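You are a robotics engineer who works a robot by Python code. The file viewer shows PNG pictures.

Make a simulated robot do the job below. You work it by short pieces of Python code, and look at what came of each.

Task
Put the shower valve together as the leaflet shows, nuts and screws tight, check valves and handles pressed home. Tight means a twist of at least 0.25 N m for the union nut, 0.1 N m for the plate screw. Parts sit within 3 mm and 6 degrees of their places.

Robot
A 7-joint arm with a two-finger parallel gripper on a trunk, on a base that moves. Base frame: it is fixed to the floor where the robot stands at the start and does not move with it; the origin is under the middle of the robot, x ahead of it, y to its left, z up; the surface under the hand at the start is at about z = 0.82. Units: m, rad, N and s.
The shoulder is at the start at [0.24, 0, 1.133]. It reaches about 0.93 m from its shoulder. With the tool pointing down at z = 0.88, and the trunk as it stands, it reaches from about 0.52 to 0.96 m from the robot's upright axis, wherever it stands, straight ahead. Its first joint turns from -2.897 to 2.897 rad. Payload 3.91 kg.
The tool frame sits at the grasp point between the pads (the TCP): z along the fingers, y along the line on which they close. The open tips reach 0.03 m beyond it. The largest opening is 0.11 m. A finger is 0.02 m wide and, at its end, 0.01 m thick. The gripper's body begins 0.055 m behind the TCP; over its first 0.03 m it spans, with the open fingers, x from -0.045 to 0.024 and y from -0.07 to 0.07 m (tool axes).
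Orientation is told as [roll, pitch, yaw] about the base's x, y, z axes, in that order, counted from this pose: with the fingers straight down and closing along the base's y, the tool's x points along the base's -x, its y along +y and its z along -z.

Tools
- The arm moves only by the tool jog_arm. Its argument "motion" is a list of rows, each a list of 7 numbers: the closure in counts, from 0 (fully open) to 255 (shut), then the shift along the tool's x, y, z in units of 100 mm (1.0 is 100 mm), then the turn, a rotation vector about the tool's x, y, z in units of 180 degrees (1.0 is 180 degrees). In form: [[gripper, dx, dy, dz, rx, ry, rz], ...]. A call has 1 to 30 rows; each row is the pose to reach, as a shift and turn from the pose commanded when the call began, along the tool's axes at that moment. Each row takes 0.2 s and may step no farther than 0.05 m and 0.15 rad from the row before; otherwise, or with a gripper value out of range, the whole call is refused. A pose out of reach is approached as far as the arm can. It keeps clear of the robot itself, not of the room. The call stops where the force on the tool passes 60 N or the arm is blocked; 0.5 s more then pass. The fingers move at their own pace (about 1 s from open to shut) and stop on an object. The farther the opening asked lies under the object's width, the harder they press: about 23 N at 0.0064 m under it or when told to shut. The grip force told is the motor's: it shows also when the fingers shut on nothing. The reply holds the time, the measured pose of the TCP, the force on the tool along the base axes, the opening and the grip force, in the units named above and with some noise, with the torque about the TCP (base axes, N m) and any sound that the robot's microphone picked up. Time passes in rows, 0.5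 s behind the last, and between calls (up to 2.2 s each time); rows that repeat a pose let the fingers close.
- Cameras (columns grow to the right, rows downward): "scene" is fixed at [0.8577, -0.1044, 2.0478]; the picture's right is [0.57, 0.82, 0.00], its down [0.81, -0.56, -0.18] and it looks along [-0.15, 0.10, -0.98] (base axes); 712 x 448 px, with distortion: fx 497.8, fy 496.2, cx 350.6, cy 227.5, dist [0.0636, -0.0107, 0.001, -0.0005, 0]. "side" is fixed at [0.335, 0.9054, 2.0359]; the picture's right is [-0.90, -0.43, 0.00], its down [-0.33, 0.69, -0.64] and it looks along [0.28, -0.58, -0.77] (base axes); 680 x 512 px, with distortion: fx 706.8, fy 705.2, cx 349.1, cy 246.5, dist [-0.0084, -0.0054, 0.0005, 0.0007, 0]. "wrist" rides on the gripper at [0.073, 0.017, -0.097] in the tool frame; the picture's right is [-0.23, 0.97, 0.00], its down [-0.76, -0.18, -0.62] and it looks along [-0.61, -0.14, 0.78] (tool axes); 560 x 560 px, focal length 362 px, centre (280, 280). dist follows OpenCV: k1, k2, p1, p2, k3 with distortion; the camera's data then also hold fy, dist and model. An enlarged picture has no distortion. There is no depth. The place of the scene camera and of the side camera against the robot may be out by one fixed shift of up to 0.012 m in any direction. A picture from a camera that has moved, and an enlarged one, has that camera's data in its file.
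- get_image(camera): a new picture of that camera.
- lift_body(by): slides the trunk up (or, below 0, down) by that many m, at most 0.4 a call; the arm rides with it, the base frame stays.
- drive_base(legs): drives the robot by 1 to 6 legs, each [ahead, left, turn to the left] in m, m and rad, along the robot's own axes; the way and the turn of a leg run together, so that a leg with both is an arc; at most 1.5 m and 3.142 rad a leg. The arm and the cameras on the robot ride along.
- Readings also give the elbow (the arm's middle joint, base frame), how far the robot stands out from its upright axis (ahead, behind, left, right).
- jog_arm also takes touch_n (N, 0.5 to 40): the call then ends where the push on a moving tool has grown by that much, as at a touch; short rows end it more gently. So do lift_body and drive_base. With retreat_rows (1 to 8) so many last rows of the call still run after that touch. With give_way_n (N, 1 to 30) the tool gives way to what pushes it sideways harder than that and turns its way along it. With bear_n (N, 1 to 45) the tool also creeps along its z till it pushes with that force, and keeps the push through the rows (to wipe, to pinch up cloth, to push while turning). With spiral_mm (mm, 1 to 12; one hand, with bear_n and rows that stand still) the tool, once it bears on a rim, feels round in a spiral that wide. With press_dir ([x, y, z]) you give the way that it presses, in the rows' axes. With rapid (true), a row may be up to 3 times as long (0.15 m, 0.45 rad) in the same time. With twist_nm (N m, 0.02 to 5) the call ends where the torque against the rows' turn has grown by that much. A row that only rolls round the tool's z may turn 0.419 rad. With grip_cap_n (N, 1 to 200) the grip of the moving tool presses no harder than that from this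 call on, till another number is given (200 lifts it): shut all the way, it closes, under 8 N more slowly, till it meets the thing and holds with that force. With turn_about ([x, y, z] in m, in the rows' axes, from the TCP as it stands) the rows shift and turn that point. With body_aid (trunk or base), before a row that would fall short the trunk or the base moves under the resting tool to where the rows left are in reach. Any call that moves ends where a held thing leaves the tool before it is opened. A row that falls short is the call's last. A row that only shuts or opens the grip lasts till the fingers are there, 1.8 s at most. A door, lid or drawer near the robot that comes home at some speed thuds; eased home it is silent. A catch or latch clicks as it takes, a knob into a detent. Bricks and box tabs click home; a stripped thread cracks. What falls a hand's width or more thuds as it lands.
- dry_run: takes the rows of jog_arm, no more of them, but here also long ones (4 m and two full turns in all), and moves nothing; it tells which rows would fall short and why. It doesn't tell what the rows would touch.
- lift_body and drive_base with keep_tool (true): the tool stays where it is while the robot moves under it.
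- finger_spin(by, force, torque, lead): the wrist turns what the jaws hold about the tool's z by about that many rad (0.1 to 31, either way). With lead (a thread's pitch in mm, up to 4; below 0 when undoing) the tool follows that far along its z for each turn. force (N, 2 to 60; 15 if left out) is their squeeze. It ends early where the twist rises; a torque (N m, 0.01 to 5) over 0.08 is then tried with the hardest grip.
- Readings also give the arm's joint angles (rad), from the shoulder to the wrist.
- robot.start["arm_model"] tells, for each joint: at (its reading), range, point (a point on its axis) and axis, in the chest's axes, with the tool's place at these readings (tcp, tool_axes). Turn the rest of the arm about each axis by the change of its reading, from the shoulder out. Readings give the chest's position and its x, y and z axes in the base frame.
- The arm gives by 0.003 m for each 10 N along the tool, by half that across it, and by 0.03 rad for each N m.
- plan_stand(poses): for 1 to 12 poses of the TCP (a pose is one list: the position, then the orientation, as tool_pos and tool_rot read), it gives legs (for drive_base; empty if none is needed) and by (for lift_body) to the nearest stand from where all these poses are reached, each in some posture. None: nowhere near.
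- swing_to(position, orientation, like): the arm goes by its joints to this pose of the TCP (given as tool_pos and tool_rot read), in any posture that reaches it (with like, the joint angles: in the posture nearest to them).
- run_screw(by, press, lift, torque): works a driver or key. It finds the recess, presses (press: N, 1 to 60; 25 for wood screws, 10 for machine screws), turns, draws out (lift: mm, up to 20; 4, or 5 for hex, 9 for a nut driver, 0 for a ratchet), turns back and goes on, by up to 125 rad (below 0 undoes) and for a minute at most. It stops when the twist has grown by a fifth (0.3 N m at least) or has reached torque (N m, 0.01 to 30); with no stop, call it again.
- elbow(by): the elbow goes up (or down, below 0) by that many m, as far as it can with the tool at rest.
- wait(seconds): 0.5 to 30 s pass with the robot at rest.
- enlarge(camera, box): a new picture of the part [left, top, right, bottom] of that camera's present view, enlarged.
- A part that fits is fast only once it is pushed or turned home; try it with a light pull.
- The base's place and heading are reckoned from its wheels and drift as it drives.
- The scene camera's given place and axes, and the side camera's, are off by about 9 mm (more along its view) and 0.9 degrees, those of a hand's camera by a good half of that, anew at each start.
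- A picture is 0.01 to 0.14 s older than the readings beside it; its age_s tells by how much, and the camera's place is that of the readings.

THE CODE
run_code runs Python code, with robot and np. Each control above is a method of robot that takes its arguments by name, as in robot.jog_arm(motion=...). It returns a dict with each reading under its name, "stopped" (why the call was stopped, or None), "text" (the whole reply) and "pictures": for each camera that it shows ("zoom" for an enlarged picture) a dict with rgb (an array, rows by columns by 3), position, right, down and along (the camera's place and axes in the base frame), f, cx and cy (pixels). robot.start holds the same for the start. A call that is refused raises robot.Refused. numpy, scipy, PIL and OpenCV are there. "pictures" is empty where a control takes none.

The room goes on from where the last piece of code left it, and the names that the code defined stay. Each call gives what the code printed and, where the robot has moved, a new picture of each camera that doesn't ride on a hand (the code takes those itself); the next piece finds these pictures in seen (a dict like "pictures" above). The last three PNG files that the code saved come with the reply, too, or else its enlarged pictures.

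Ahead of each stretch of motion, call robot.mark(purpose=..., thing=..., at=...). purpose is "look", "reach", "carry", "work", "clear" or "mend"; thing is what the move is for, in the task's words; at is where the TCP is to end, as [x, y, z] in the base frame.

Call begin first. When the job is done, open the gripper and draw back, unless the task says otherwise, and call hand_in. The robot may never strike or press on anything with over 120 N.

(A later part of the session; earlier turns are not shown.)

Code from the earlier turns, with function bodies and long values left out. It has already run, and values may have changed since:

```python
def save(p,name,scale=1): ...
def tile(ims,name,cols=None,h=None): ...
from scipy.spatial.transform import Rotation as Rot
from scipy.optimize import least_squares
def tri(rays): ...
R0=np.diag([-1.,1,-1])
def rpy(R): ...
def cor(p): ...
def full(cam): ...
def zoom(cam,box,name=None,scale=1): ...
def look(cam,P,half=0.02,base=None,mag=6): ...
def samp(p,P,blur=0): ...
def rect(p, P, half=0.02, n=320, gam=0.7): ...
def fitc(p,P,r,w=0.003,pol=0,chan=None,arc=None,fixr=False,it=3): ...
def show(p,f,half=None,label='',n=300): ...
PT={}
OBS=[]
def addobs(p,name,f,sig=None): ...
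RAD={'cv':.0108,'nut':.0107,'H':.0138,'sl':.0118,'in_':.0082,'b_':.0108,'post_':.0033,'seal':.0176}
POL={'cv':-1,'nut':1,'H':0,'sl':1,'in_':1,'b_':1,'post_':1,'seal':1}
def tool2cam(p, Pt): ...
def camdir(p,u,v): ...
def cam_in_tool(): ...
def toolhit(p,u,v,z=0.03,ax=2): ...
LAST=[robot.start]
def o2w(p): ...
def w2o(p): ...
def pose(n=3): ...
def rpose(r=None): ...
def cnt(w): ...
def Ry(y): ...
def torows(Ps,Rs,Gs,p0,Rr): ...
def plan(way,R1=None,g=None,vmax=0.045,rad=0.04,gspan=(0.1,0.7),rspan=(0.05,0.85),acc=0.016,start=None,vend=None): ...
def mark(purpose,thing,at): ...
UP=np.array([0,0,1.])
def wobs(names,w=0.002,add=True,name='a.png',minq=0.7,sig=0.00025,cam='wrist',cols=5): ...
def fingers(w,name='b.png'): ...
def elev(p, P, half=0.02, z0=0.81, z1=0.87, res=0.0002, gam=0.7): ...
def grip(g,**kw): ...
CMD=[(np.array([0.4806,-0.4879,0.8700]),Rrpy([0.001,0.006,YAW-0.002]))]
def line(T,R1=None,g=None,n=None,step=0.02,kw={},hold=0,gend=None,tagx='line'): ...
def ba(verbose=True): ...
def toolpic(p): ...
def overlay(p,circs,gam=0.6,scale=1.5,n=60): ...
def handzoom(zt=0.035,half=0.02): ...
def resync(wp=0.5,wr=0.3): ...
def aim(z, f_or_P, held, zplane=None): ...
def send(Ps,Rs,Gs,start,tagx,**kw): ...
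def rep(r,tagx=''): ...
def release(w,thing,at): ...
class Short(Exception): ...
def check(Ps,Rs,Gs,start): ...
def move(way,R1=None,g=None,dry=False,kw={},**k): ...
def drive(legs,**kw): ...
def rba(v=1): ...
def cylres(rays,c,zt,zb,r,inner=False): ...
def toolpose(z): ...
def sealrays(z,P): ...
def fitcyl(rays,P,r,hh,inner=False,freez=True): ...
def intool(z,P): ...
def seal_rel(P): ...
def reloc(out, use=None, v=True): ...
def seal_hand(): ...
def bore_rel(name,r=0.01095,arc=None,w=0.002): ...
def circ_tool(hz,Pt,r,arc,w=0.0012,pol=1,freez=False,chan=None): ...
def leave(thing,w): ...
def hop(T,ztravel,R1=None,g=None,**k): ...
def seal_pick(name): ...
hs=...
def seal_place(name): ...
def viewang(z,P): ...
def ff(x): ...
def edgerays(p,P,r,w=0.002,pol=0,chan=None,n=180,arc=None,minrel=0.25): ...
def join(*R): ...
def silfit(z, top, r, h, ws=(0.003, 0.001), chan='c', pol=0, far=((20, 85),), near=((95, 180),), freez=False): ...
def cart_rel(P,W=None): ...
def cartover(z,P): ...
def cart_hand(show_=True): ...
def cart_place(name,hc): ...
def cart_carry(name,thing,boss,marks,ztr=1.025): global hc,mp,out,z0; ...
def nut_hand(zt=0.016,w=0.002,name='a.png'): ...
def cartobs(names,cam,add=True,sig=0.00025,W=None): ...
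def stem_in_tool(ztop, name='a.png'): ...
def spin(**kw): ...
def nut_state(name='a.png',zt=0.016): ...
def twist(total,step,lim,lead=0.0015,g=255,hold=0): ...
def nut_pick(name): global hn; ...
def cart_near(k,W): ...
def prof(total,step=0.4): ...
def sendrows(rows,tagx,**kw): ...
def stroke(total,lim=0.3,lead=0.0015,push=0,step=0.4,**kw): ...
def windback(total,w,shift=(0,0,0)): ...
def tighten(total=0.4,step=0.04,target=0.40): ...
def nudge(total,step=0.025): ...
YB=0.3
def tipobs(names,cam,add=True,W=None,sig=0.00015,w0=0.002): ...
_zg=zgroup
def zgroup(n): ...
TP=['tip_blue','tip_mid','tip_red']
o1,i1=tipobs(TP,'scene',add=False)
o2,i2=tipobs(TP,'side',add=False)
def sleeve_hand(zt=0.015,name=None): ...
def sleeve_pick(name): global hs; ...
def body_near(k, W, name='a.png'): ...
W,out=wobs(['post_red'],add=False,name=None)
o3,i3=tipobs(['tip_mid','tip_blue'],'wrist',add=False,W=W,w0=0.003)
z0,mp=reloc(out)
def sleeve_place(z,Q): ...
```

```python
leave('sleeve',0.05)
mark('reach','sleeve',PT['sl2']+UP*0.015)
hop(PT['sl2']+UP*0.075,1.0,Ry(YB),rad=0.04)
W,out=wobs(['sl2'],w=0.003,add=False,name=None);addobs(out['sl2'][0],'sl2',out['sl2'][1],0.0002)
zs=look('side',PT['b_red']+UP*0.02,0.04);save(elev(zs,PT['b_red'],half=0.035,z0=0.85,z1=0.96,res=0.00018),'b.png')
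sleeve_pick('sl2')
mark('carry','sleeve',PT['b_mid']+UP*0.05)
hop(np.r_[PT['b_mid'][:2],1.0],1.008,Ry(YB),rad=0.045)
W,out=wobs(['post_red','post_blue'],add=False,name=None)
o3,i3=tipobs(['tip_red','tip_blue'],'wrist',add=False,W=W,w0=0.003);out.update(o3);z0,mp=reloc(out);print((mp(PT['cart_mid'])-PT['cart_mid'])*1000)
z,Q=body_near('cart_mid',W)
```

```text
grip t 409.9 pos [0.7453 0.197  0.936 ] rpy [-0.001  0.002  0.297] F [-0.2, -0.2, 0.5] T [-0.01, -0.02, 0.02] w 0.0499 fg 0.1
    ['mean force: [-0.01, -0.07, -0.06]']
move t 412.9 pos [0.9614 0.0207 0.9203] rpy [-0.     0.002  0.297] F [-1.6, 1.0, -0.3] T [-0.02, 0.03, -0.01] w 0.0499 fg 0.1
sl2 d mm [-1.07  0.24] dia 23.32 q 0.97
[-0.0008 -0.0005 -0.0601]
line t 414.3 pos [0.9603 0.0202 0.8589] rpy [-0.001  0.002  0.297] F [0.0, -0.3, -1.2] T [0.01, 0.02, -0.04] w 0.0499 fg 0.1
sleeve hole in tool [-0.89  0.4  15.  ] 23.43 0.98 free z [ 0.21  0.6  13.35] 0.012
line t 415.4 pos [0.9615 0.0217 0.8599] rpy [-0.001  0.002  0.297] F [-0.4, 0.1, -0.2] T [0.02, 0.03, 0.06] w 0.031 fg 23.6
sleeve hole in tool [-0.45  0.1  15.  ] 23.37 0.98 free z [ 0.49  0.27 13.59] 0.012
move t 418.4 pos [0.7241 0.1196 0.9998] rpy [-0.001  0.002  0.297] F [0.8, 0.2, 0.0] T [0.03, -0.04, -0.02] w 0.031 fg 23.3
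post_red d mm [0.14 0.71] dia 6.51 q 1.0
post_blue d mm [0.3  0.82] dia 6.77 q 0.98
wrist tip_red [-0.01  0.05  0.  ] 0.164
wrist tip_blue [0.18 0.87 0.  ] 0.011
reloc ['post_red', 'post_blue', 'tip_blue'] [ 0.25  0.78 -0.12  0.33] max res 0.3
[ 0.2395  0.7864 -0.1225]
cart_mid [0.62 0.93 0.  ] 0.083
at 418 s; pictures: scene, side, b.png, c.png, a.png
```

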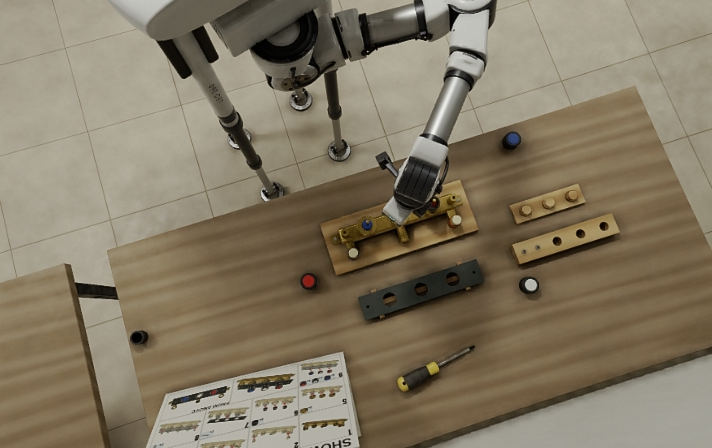

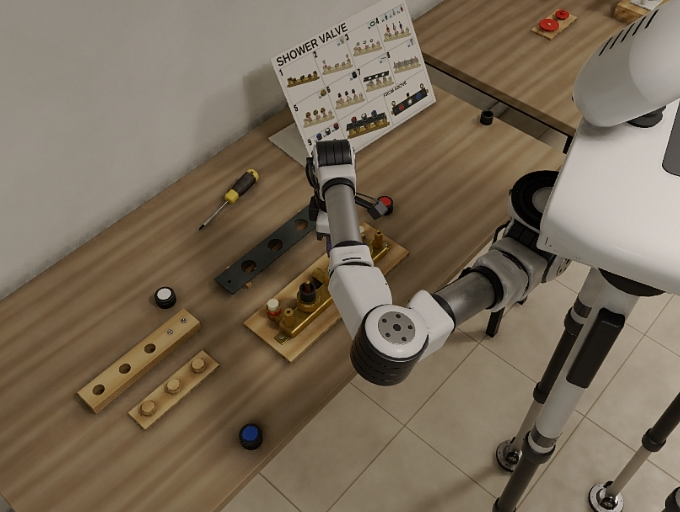

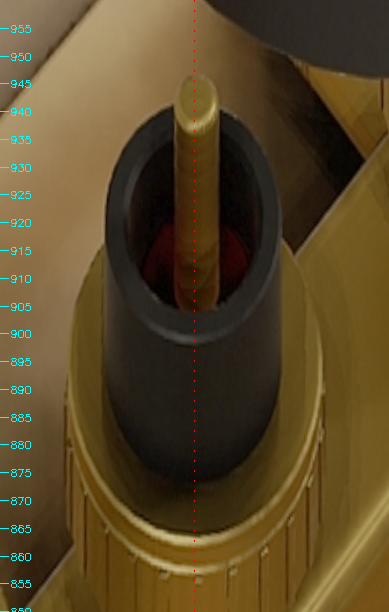

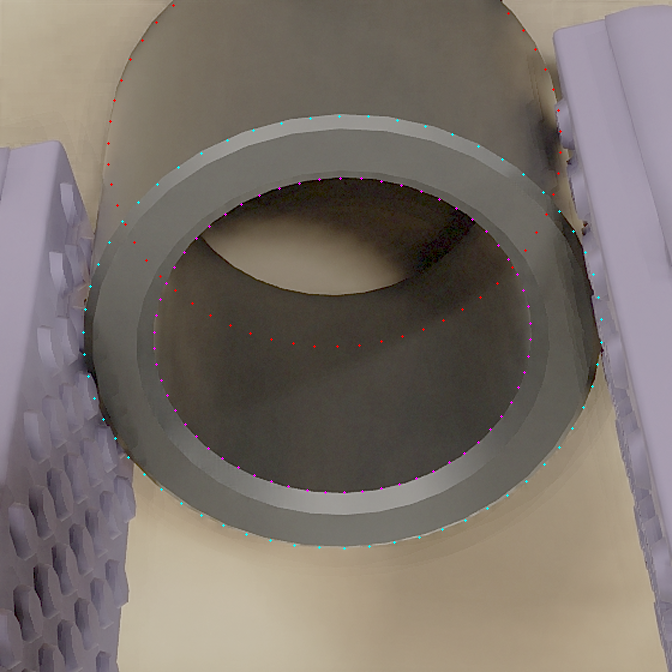

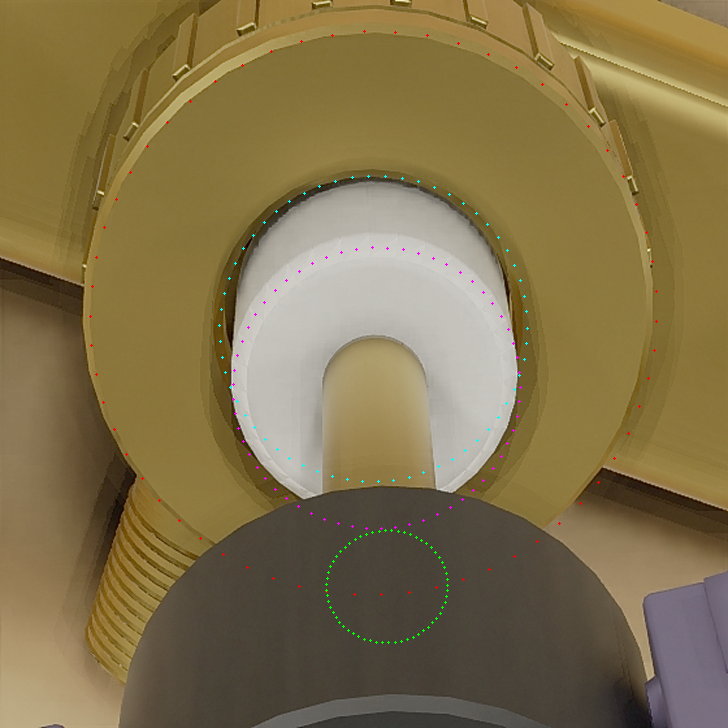

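```python
s=sleeve_place(z0,mp(PT['cart_mid'])+[-0.0003,-0.0001,0])
```

```text
[-0.0012  0.0003 -0.0528]
line t 419.6 pos [0.7235 0.1207 0.95  ] rpy [-0.001  0.002  0.297] F [-0.7, -0.3, -0.8] T [-0.03, 0.02, 0.03] w 0.031 fg 23.0
line t 421.4 pos [0.7231 0.1209 0.9352] rpy [-0.001  0.002  0.297] F [0.9, -0.8, 0.9] T [-0.03, 0.01, 0.02] w 0.031 fg 22.9
    ["stopped in row 6: the force on the tool changed by as much as was asked; the commanded pose now lies on the row's line, as far along as the tool got"]
sunk mm 11.9
at 421 s; pictures: scene, side, a.png
```

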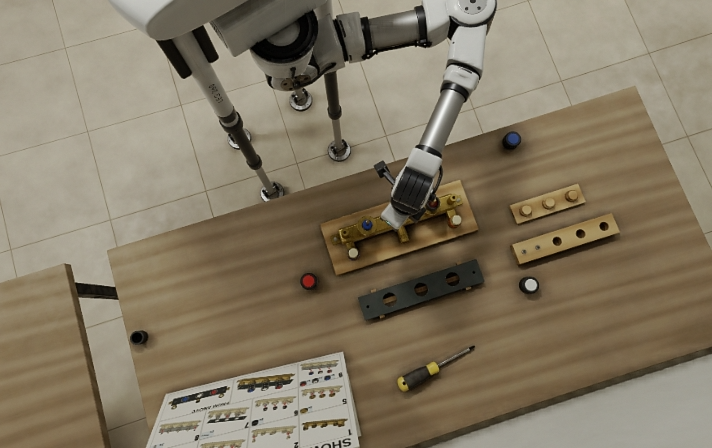

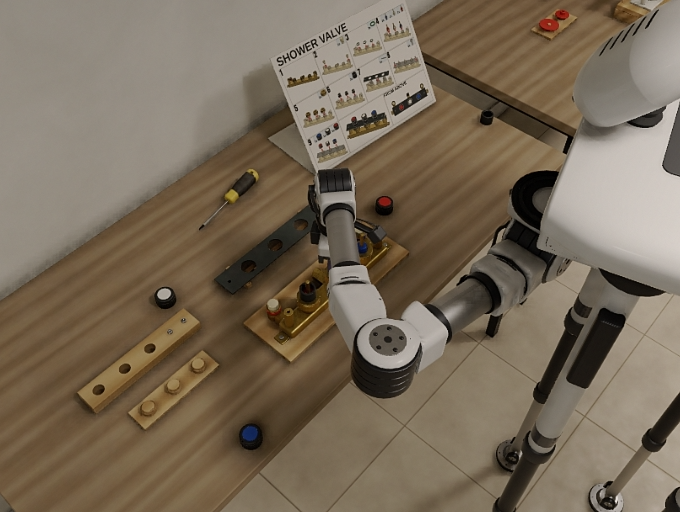

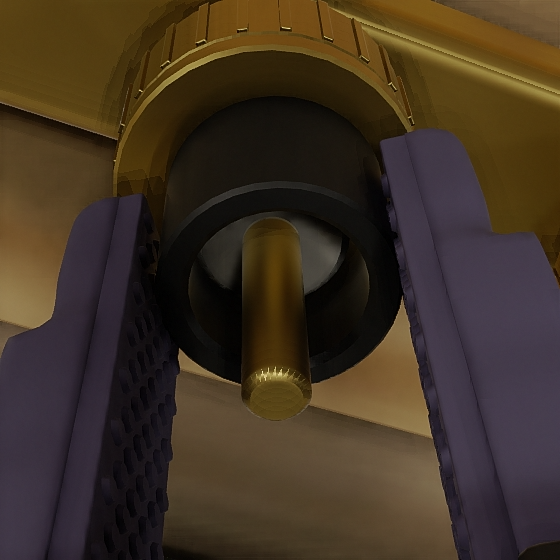

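```python
leave('sleeve',0.05)
mark('reach','sleeve',PT['sl3']+UP*0.015)
hop(PT['sl3']+UP*0.075,1.0,Ry(YB),rad=0.045)
W,out=wobs(['sl3'],w=0.004,add=False,name=None)
sleeve_pick('sl3')
mark('carry','sleeve',PT['b_blue']+UP*0.05)
hop(np.r_[PT['b_blue'][:2],1.0],1.008,Ry(YB),rad=0.06)
W,out=wobs(['post_blue','redH'],add=False,name=None)
o3,i3=tipobs(['tip_red','tip_mid'],'wrist',add=False,W=W,w0=0.003);out.update(o3);z0,mp=reloc(out);print((mp(PT['cart_blue'])-PT['cart_blue'])*1000)
z,Q=body_near('cart_blue',W)
```

```text
grip t 422.1 pos [0.7231 0.1209 0.9352] rpy [-0.001  0.002  0.297] F [-0.7, -0.6, -0.4] T [0.0, 0.02, 0.05] w 0.0501 fg 0.1
    ['mean force: [-0.05, 0.03, 0.05]']
move t 426.8 pos [ 0.6163 -0.5437  0.9212] rpy [-0.001  0.     0.297] F [-0.1, -0.5, 0.0] T [0.01, -0.03, -0.01] w 0.0501 fg 0.2
sl3 d mm [-0.45 -0.66] dia 23.28 q 0.91
[ 0.0002 -0.0012 -0.0601]
line t 428.2 pos [ 0.6157 -0.5454  0.8596] rpy [-0.     0.002  0.297] F [0.6, -0.5, -0.7] T [0.0, -0.03, -0.01] w 0.0501 fg 0.0
sleeve hole in tool [-1.    0.59 15.  ] 23.36 0.95 free z [-0.17  0.75 13.75] 0.012
line t 429.3 pos [ 0.6162 -0.5444  0.8605] rpy [-0.001  0.     0.297] F [0.4, 0.0, -0.2] T [0.03, 0.0, 0.03] w 0.031 fg 22.7
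sleeve hole in tool [ 0.38  0.19 15.  ] 23.2 0.99 free z [ 0.74  0.27 14.46] 0.013
move t 433.8 pos [0.7023 0.0431 0.9999] rpy [0.001 0.004 0.296] F [1.1, -0.1, -0.2] T [-0.01, -0.01, 0.01] w 0.031 fg 23.2
post_blue d mm [-1.25  0.23] dia 7.04 q 0.92
redH d mm [0.72 1.45] dia 23.97 q 0.76
wrist tip_red [-1.14  1.49  0.  ] 0.062
wrist tip_mid [-1.11  1.26  0.  ] 0.038
reloc ['post_blue', 'redH', 'tip_red', 'tip_mid'] [-0.82  1.11  0.23  3.97] max res 1.6
[-0.8272  1.0329  0.2328]
cart_blue [-1.07  0.36  0.  ] 0.032
at 434 s; pictures: scene, side, c.png, a.png
```

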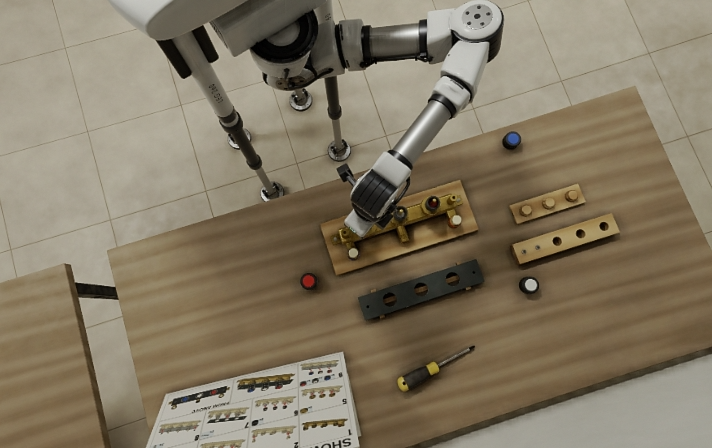

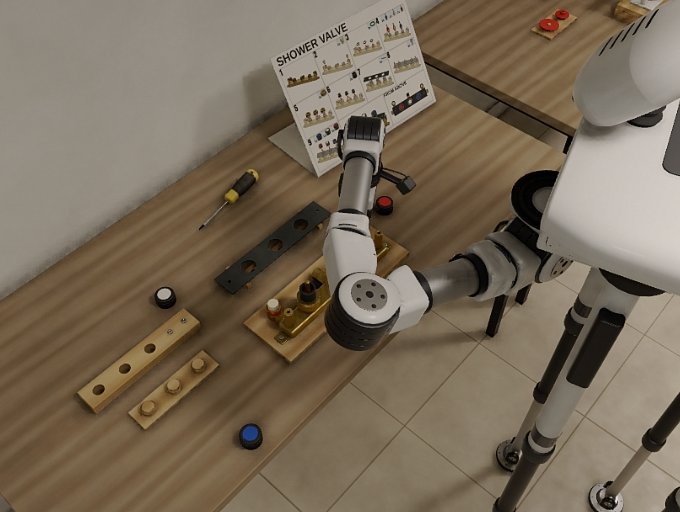

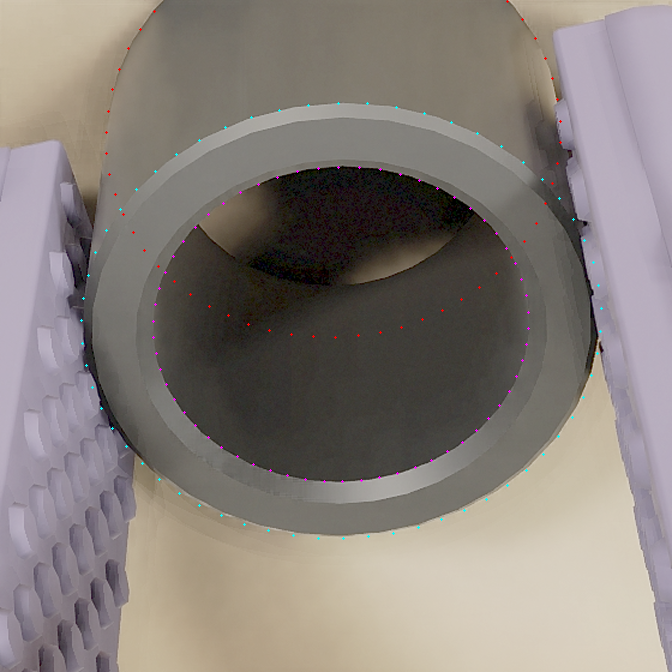

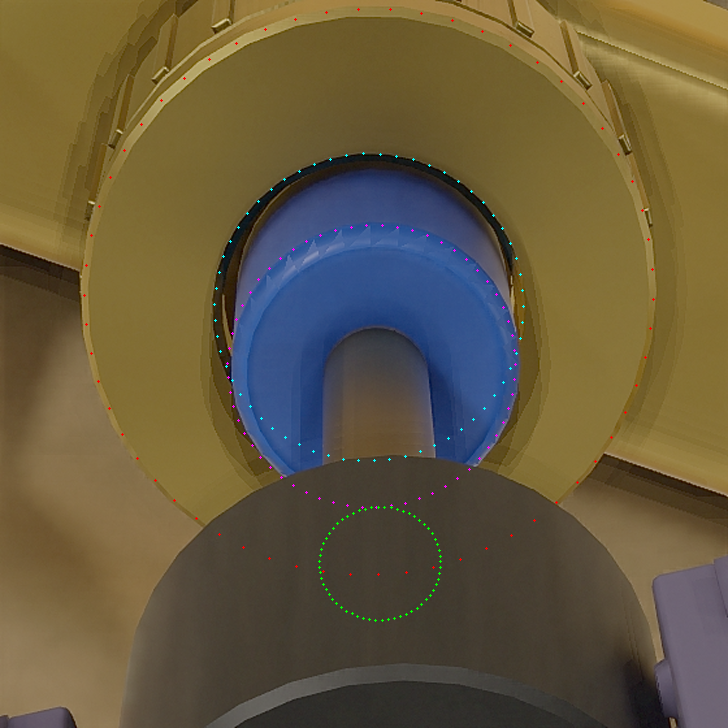

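```python
s=sleeve_place(z,Q+[0,0.0002,0])
```

```text
[ 0.0002 -0.0001 -0.0535]
line t 435.0 pos [0.7015 0.044  0.9496] rpy [0.002 0.006 0.297] F [-0.1, 0.3, 0.4] T [-0.02, 0.03, 0.03] w 0.031 fg 22.9
line t 436.6 pos [0.7014 0.0436 0.9349] rpy [0.002 0.004 0.297] F [0.0, 0.3, 1.1] T [-0.02, -0.04, 0.04] w 0.031 fg 23.1
    ["stopped in row 6: the force on the tool changed by as much as was asked; the commanded pose now lies on the row's line, as far along as the tool got"]
sunk mm 11.5
at 437 s; pictures: scene, side, a.png
```

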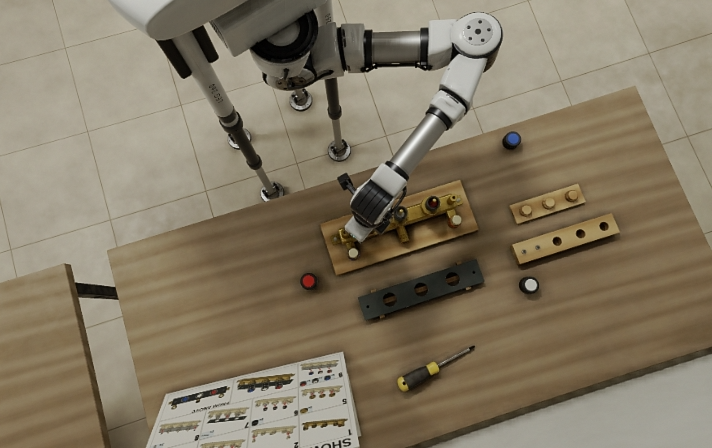

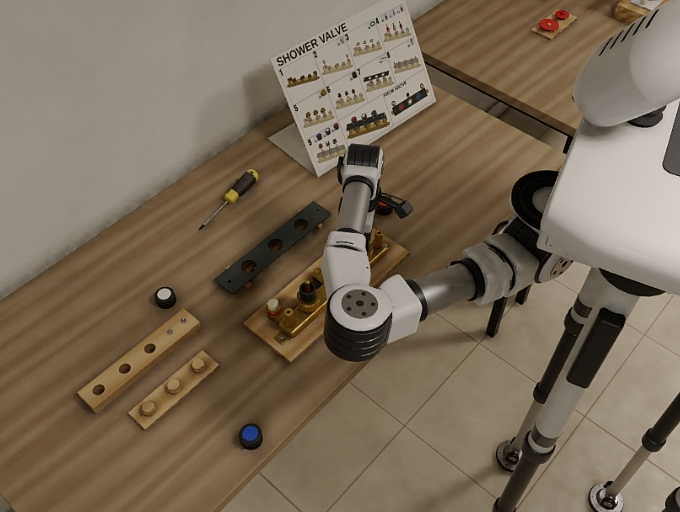

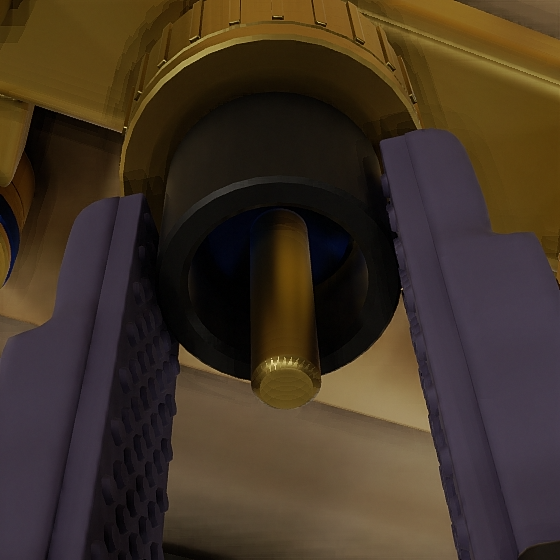

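```python
RAD.update({'pb_':0.017,'ph_':0.0037});POL.update({'pb_':0,'ph_':1})
for k in ('pb_blue','pb_mid','pb_red','ph_blue','ph_red'): PT[k][2]=0.8362
wobs(['ph_blue','ph_red','pb_blue','pb_mid','pb_red'],w=0.0012,cam='scene',add=False,name='a.png')
wobs(['ph_blue','ph_red','pb_blue','pb_mid','pb_red'],w=0.0012,cam='side',add=False,name='b.png')
d=PT['ph_red']-PT['ph_blue'];YPL=np.arctan2(d[1],d[0]);d=PT['post_red']-PT['post_blue'];YBODY=np.arctan2(d[1],d[0]);print(YPL,YBODY,np.linalg.norm(d))
leave('sleeve',0.05)
mark('reach','plate',PT['pb_mid']+UP*0.021)
hop(PT['pb_mid']+UP*0.08,1.0,Ry(YPL),cnt(0.078),rad=0.04,gspan=(0.3,1))
W=full('wrist');save(W,'c.png')
```

```text
ph_blue d mm [ 0.02 -0.13] dia 6.96 q 1.0
ph_red d mm [-0.32  0.18] dia 7.23 q 1.0
pb_blue d mm [-0.15 -0.37] dia 32.81 q 1.0
pb_mid d mm [-0.17 -0.32] dia 32.73 q 1.0
pb_red d mm [-0.23 -0.38] dia 32.7 q 0.98
ph_blue d mm [ 0.23 -0.32] dia 7.13 q 1.0
ph_red d mm [-0.   -0.18] dia 7.07 q 1.0
pb_blue d mm [ 0.07 -0.49] dia 33.19 q 0.94
pb_mid d mm [-0.02 -0.35] dia 33.2 q 0.98
pb_red d mm [ 0.09 -0.42] dia 33.19 q 0.92
1.2889937201762705 1.2901269871734382 0.2698497569801937
grip t 437.8 pos [0.7014 0.0436 0.9349] rpy [0.002 0.004 0.297] F [0.2, -0.1, -0.8] T [-0.03, 0.02, -0.01] w 0.05 fg 0.1
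    ['mean force: [0.02, -0.1, 0.21]']
move t 440.7 pos [0.897  0.0694 0.9144] rpy [ 0.007 -0.002  1.286] F [0.1, 0.0, -0.6] T [0.0, 0.03, -0.01] w 0.078 fg 0.0
at 441 s; pictures: scene, side, a.png, b.png, c.png
```

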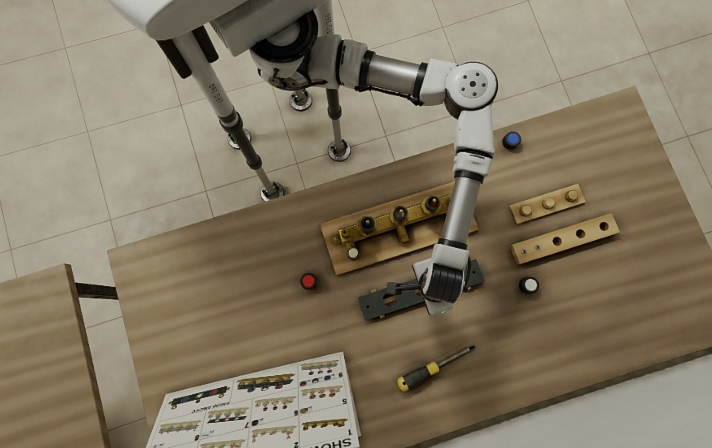

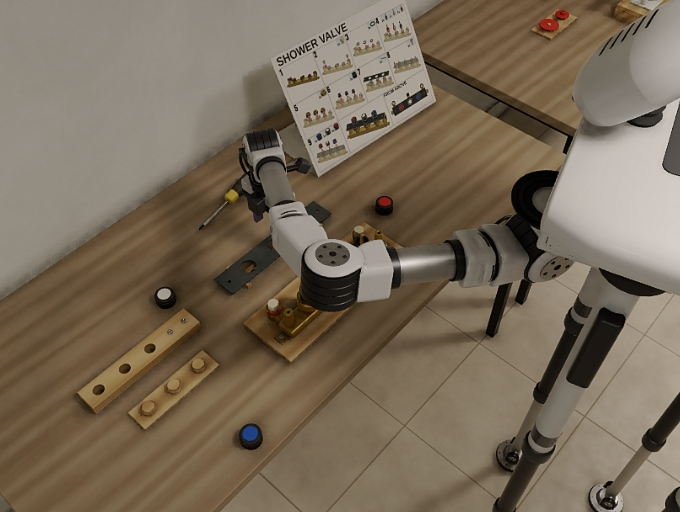

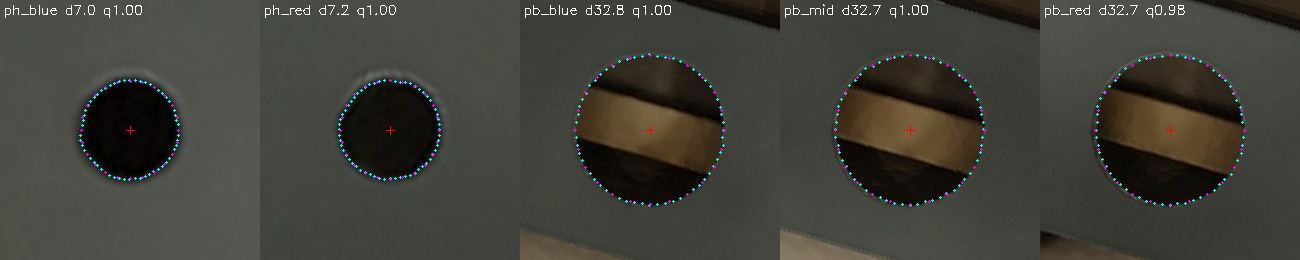

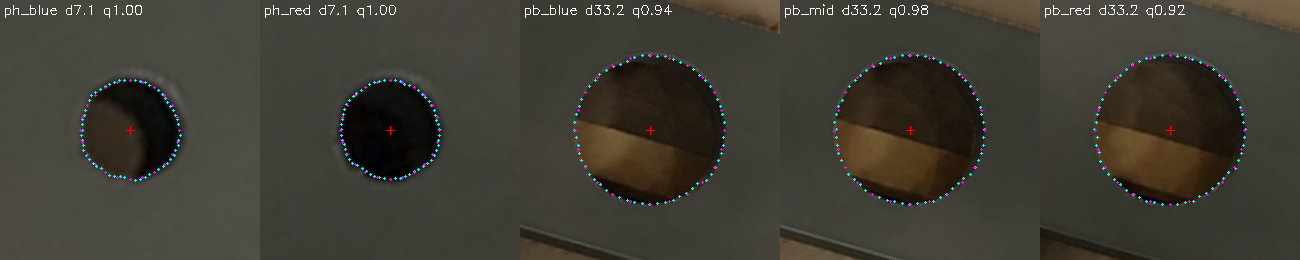

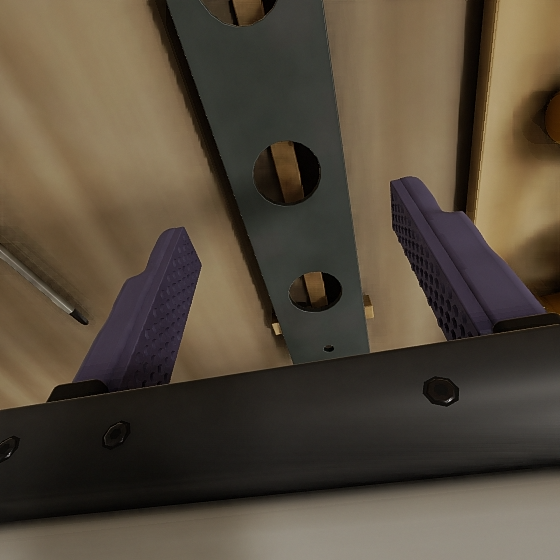

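```python
for k,dd in (('pb_blue',[0,-.4]),('pb_mid',[-.1,-.35]),('pb_red',[-.1,-.4]),('ph_blue',[.1,-.2]),('ph_red',[-.15,0])): PT[k][:2]+=np.array(dd)/1000
RAD['pb_']=0.0166;RAD['ph_']=0.0036
W,out=wobs(['pb_mid','pb_red','ph_red','pb_blue'],w=0.002,add=False,name='b.png')
z0,mp=reloc(out,['pb_mid','pb_red','ph_red'])
pw,Rw=toolpose(z0);dd=mp(PT['ph_red'])-mp(PT['ph_blue']);print('plate yaw',np.arctan2(dd[1],dd[0]),'tool',rpy(Rw),'cmd',rpy(CMD[0][1]))
d=aim(z0,mp(PT['pb_mid']),[0,0,0.021]);print(d)
resync(0,0.5)
line(CMD[0][0]+d,Ry(YPL),g=cnt(0.072),step=0.014)
def plate_hand(zt=0.021,name='a.png'):
    W=full('wrist');o={};ims=[]
    for k,x,r in (('mid',0,0.0166),('red',0.08,0.0166),('blue',-0.08,0.0166)):
        u,v=tool2cam(W,np.array([-x,0,zt]))[0];h=int(0.026*362/np.hypot(0.074+x,0.12))
        v=np.clip(v,h,559-h);hz=toolpic(zoom('wrist',[int(u-h),int(v-h),int(u+h+1),int(v+h+1)]));f=fitc(hz,[x,0,-zt],r,w=0.0018,pol=0);o[k]=R0@f['P'];ims.append(show(hz,f,0.024,k,360));print(k,np.round(o[k]*1000,2),round(f['r']*2000,2),round(f['q'],2))
    tile(ims+[W['rgb']],name,h=360);return o
o=plate_hand()
```

```text
pb_mid d mm [0.17 1.7 ] dia 33.63 q 0.94
pb_red d mm [-0.09  1.91] dia 33.6 q 0.98
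ph_red d mm [-0.02  1.78] dia 7.34 q 0.99
reloc ['pb_mid', 'pb_red', 'ph_red'] [-0.    1.74  0.08  1.54] max res 0.7
plate yaw 1.291627874070049 tool [ 0.008  -0.0008  1.2883] cmd [0.    0.    1.289]
[-0.001  -0.0001 -0.0583]
line t 442.2 pos [0.8962 0.0714 0.8571] rpy [-0.003  0.002  1.288] F [-0.2, 0.6, 0.5] T [0.02, 0.0, 0.0] w 0.0718 fg 0.1
mid [ 0.36 -0.9  21.  ] 33.45 0.97
red [-79.47  -0.51  21.  ] 33.16 0.78
blue [79.6  -0.07 21.  ] 27.66 0.81
at 442 s; pictures: scene, side, b.png, a.png
```

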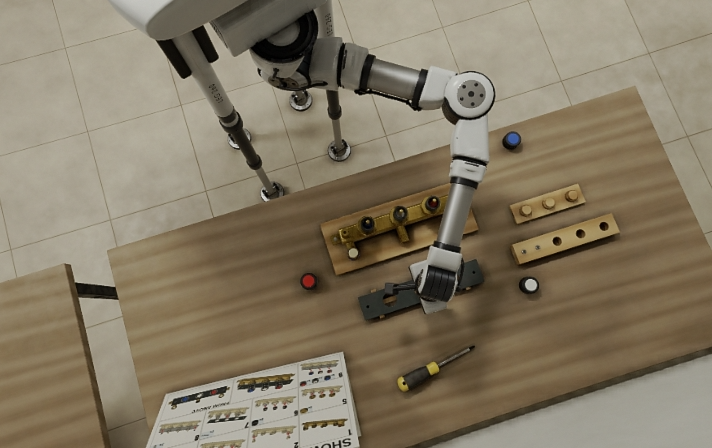

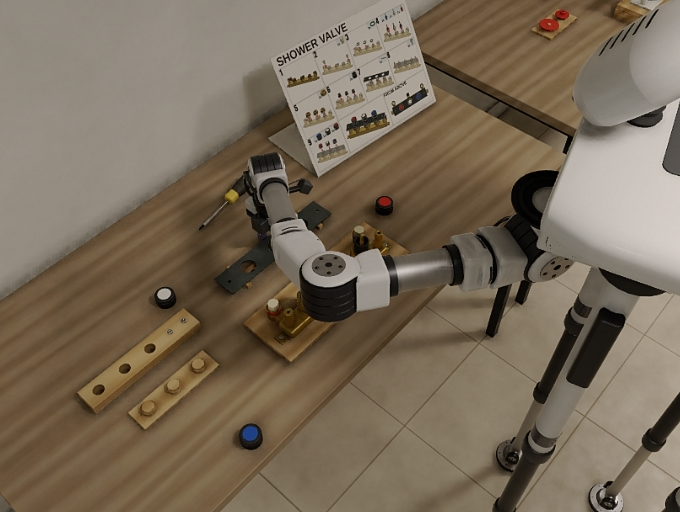

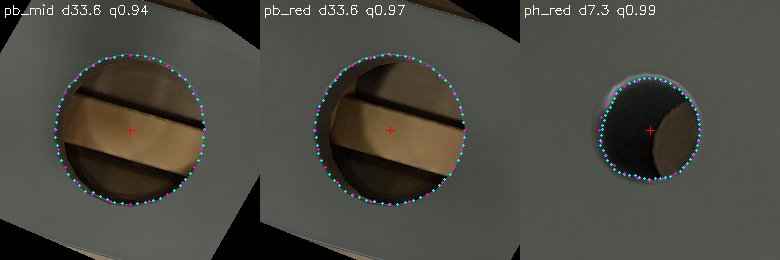

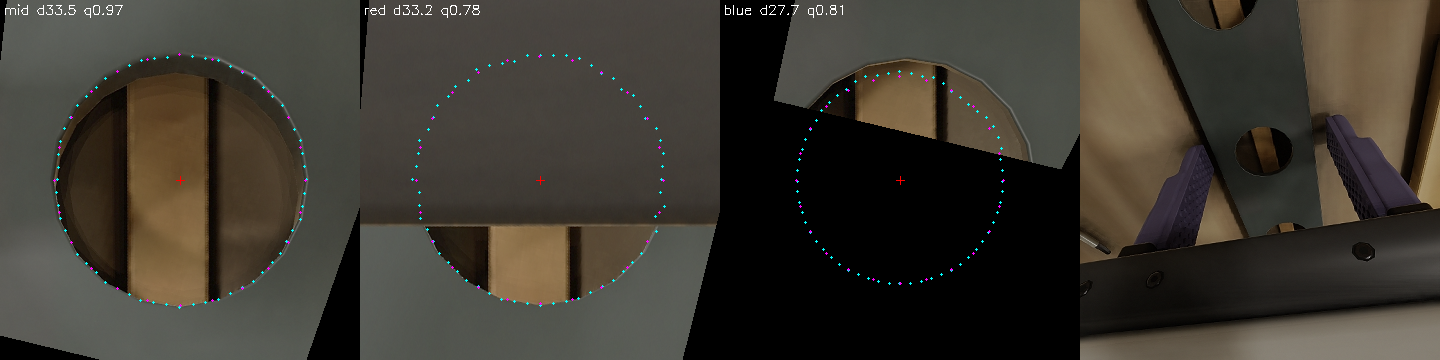

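```python
p,R=CMD[0]
line(p+R@np.array([0.0002,-0.0008,0]),gend=255)
mark('carry','plate',PT['b_mid']+UP*0.04)
p=CMD[0][0];T=np.r_[PT['b_mid'][:2],0.985]
move([np.r_[p[:2],0.995],T+UP*0.01,T],Ry(YBODY),rad=0.05,acc=0.011,vmax=0.035)
o=plate_hand();save(full('wrist'),'b.png')
tile([look('scene',PT['b_mid']+UP*0.07,0.12),look('side',PT['b_mid']+UP*0.07,0.13)],'c.png',h=450)
```

```text
line t 443.6 pos [0.8961 0.0693 0.8574] rpy [-0.003  0.004  1.288] F [0.7, 1.2, 0.0] T [-0.08, 0.05, -0.02] w 0.0575 fg 23.1
move t 446.7 pos [0.7239 0.1195 0.9856] rpy [-0.003  0.002  1.288] F [0.1, 0.2, -1.1] T [-0.02, -0.01, 0.02] w 0.0575 fg 22.7
mid [-0.26  0.07 21.  ] 33.57 0.92
red [-80.8    0.34  21.  ] 34.18 0.77
blue [79.71 -0.07 21.  ] 27.51 0.84
at 447 s; pictures: scene, side, a.png, b.png, c.png
```

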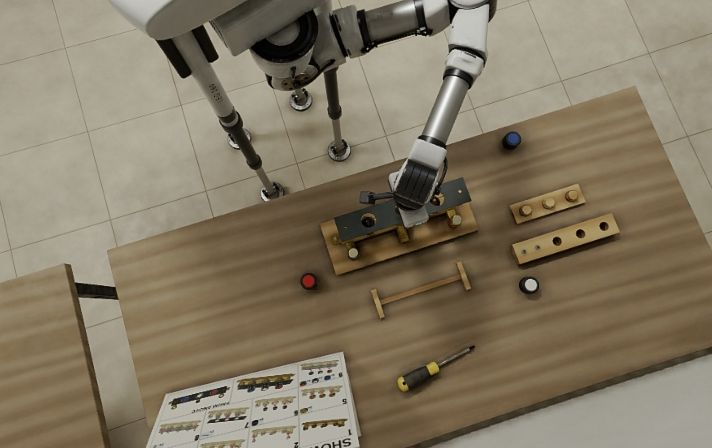

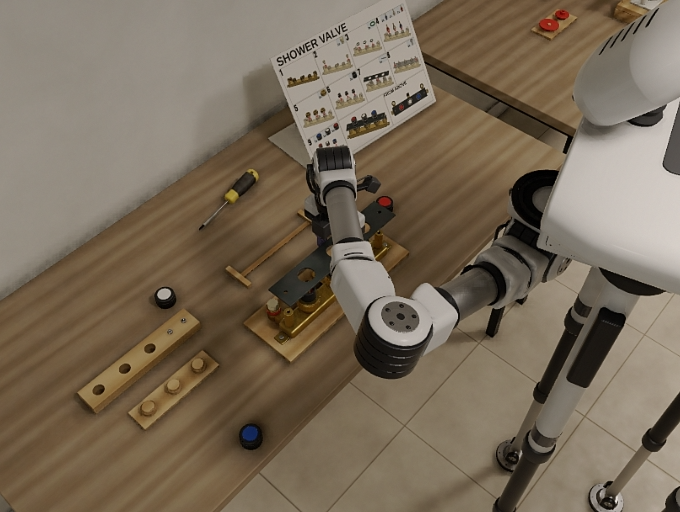

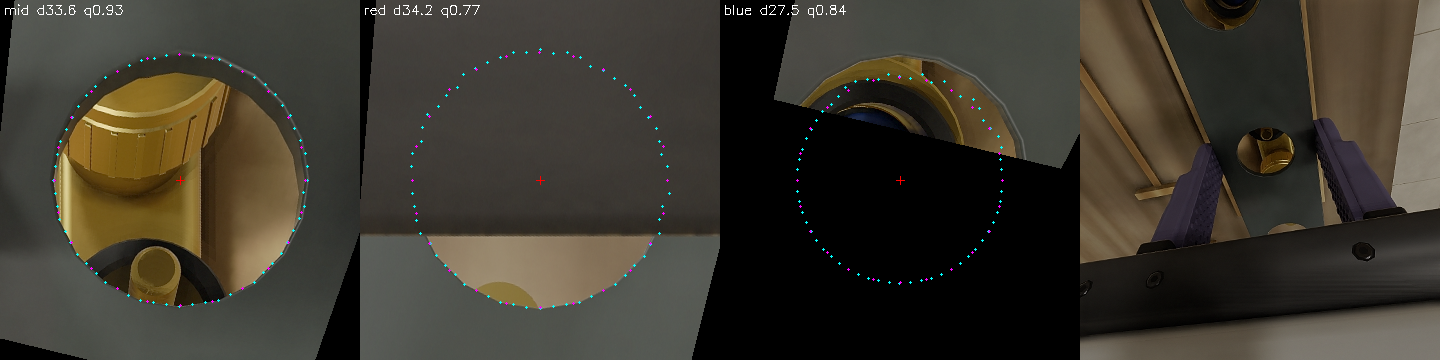

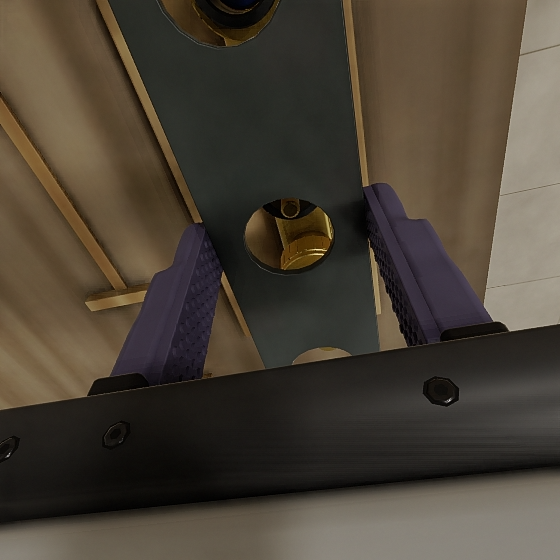

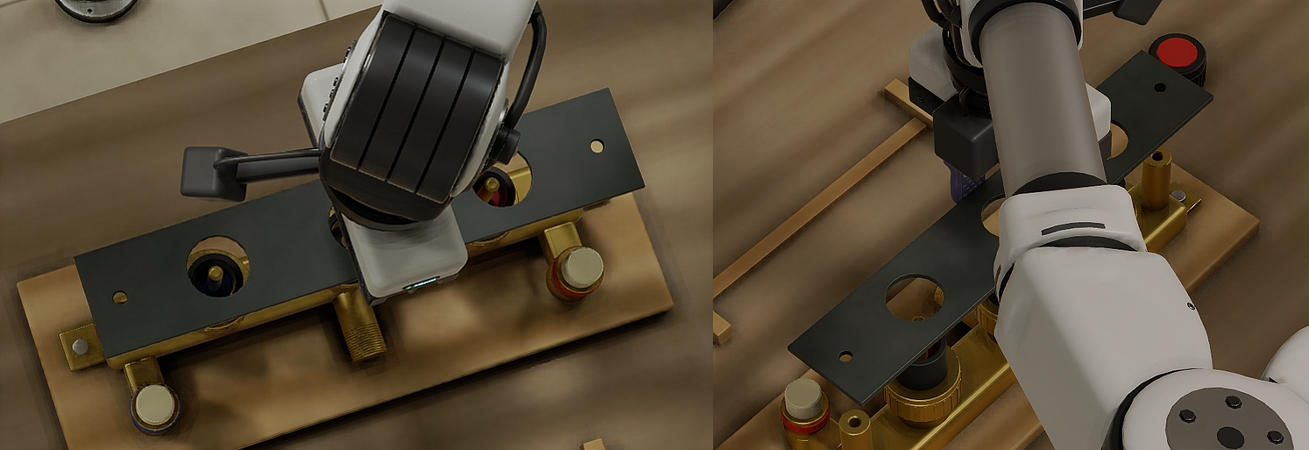

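```python
def plate_pose(zguess,name='a.png',w=0.003):
    ims=[];H={}
    for c in ('blue','red'):
        P=np.r_[PT['post_'+c][:2],zguess];rays=[]
        for cam in ('scene','side'):
            z=look(cam,P,0.012);f=fitc(z,P,0.0036,w=w,pol=0,fixr=False)
            if abs(f['r']-0.0036)>0.0005 or f['q']<0.7: f=fitc(z,P,0.0036,w=w,pol=0,fixr=True)
            ims.append(show(z,f,0.009,cam+' '+c,260));d=f['P']-z['position'];rays.append((z['position'],d/np.linalg.norm(d)))
        X,e=tri(rays);H[c]=X;print(c,'hole - post mm',np.round((X-PT['post_'+c])*1000,2),'z',round(X[2],4),'miss',np.round(np.array(e)*1000,2))
    tile(ims,name);d=H['red']-H['blue'];c=0.5*(H['red']+H['blue']);c0=0.5*(PT['post_red']+PT['post_blue'])
    print('centre off',np.round((c-c0)*1000,2),'yaw off',round(np.arctan2(d[1],d[0])-YBODY,4),'slope',round(d[2]/0.27,4));return c-c0,np.arctan2(d[1],d[0])-YBODY,d[2]/0.27
off,dy,sl=plate_pose(0.985-0.021)
```

```text
blue hole - post mm [ 1.03  0.25 64.76] z 0.9644 miss [0.03 0.03]
red hole - post mm [ 1.15  0.22 63.82] z 0.9634 miss [0.28 0.28]
centre off [ 1.09  0.24 64.29] yaw off -0.0005 slope -0.0035
at 447 s; pictures: a.png
```

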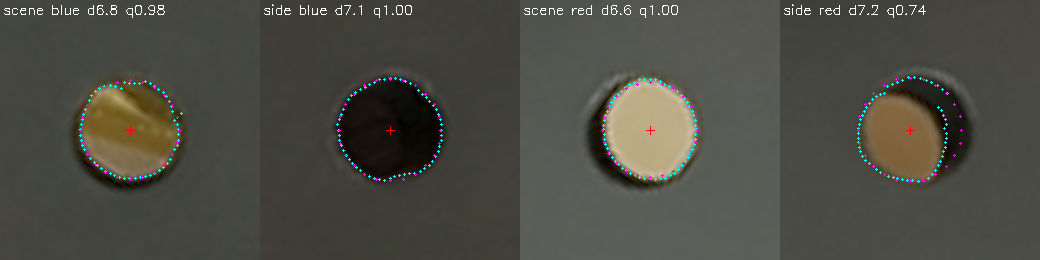

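```python
p,R=CMD[0]
line(p+np.array([-0.0008,-0.00025,-0.036]),step=0.011)
off,dy,sl=plate_pose(0.928,w=0.0015)
hz=handzoom(0.021,0.026);f=fitc(hz,[0,0,-0.028],0.01155,w=0.002,pol=1,arc=[(-100,75)]);print('sleeve in tool',R0@f['P']*1000,f['r']*2000,f['q'])
save(overlay(hz,[(f['P'],f['r']),(f['P']+UP*0.0003,0.016),(R0@o['mid'],0.0167),(R0@o['mid']-UP*0.004,0.0167)],gam=0.45),'b.png')
```

```text
line t 447.9 pos [0.7231 0.1186 0.9488] rpy [-0.003  0.002  1.286] F [0.1, -0.3, -2.0] T [0.02, 0.0, 0.0] w 0.0575 fg 23.2
blue hole - post mm [-0.12  0.09 28.76] z 0.9284 miss [0.19 0.19]
red hole - post mm [ 0.3  -0.3  28.12] z 0.9277 miss [0.1 0.1]
centre off [ 0.09 -0.1  28.44] yaw off -0.0019 slope -0.0024
sleeve in tool [-1.2434  0.6875 28.    ] 22.285701299293162 0.6590909090909091
at 448 s; pictures: scene, side, a.png, b.png
```

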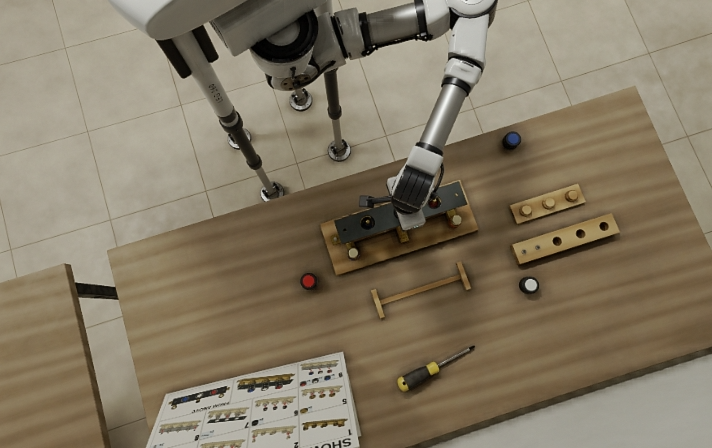

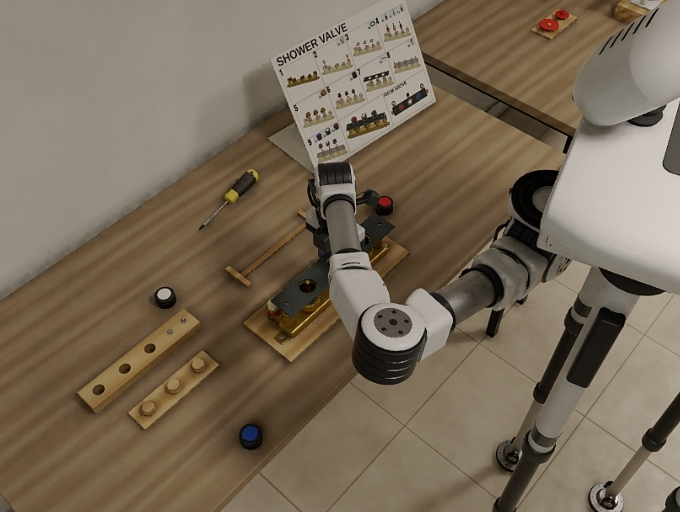

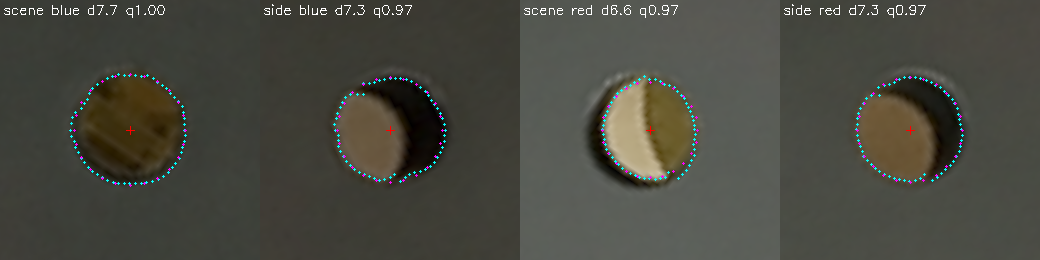

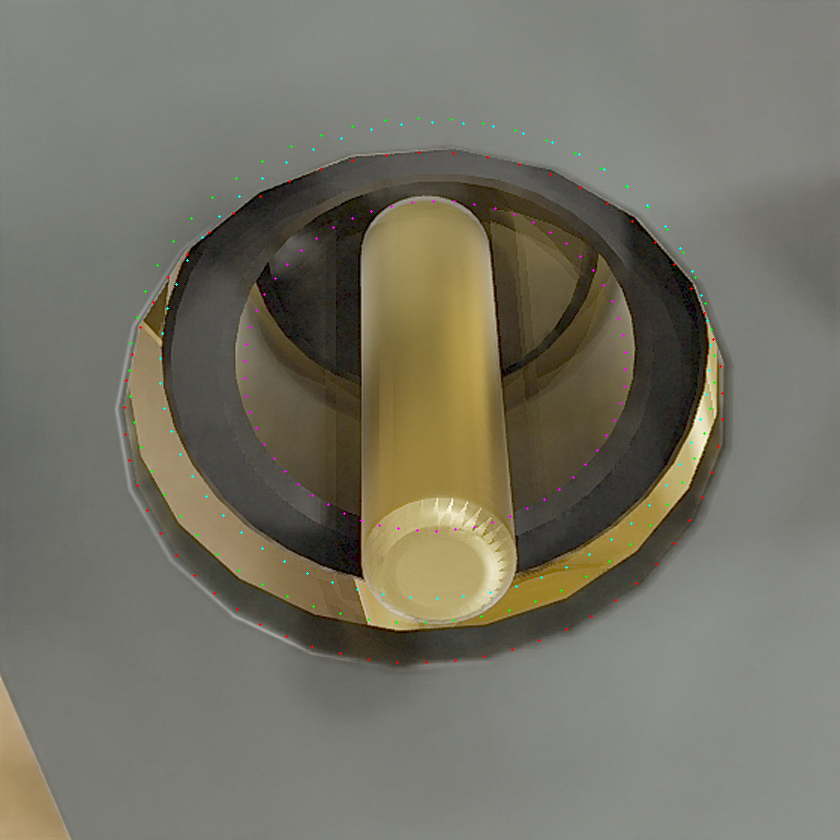

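```python
p,R=CMD[0];p=p.copy()
r=line(p-UP*0.030,Rot.from_rotvec([0,0,0.001]).as_matrix()@R,step=0.004,kw=dict(touch_n=4))
dn=p[2]-CMD[0][0][2];print('down',dn*1000)
off,dy,sl=plate_pose(0.928-dn,w=0.0015)
tile([handzoom(0.021,0.026),look('side',PT['b_mid']+UP*0.02,0.13)],'b.png',h=520)
```

```text
line t 449.4 pos [0.7241 0.1197 0.9373] rpy [-0.004  0.006  1.287] F [-0.3, -0.5, 0.2] T [0.09, -0.01, -0.01] w 0.0575 fg 23.0
    ["stopped in row 5: the force on the tool changed by as much as was asked; the commanded pose now lies on the row's line, as far along as the tool got"]
down 11.664833991441137
blue hole - post mm [-1.25  1.26 19.94] z 0.9195 miss [0.27 0.27]
red hole - post mm [-0.8   0.93 18.01] z 0.9176 miss [0.13 0.13]
centre off [-1.02  1.09 18.98] yaw off -0.0019 slope -0.0071
at 449 s; pictures: scene, side, a.png, b.png
```

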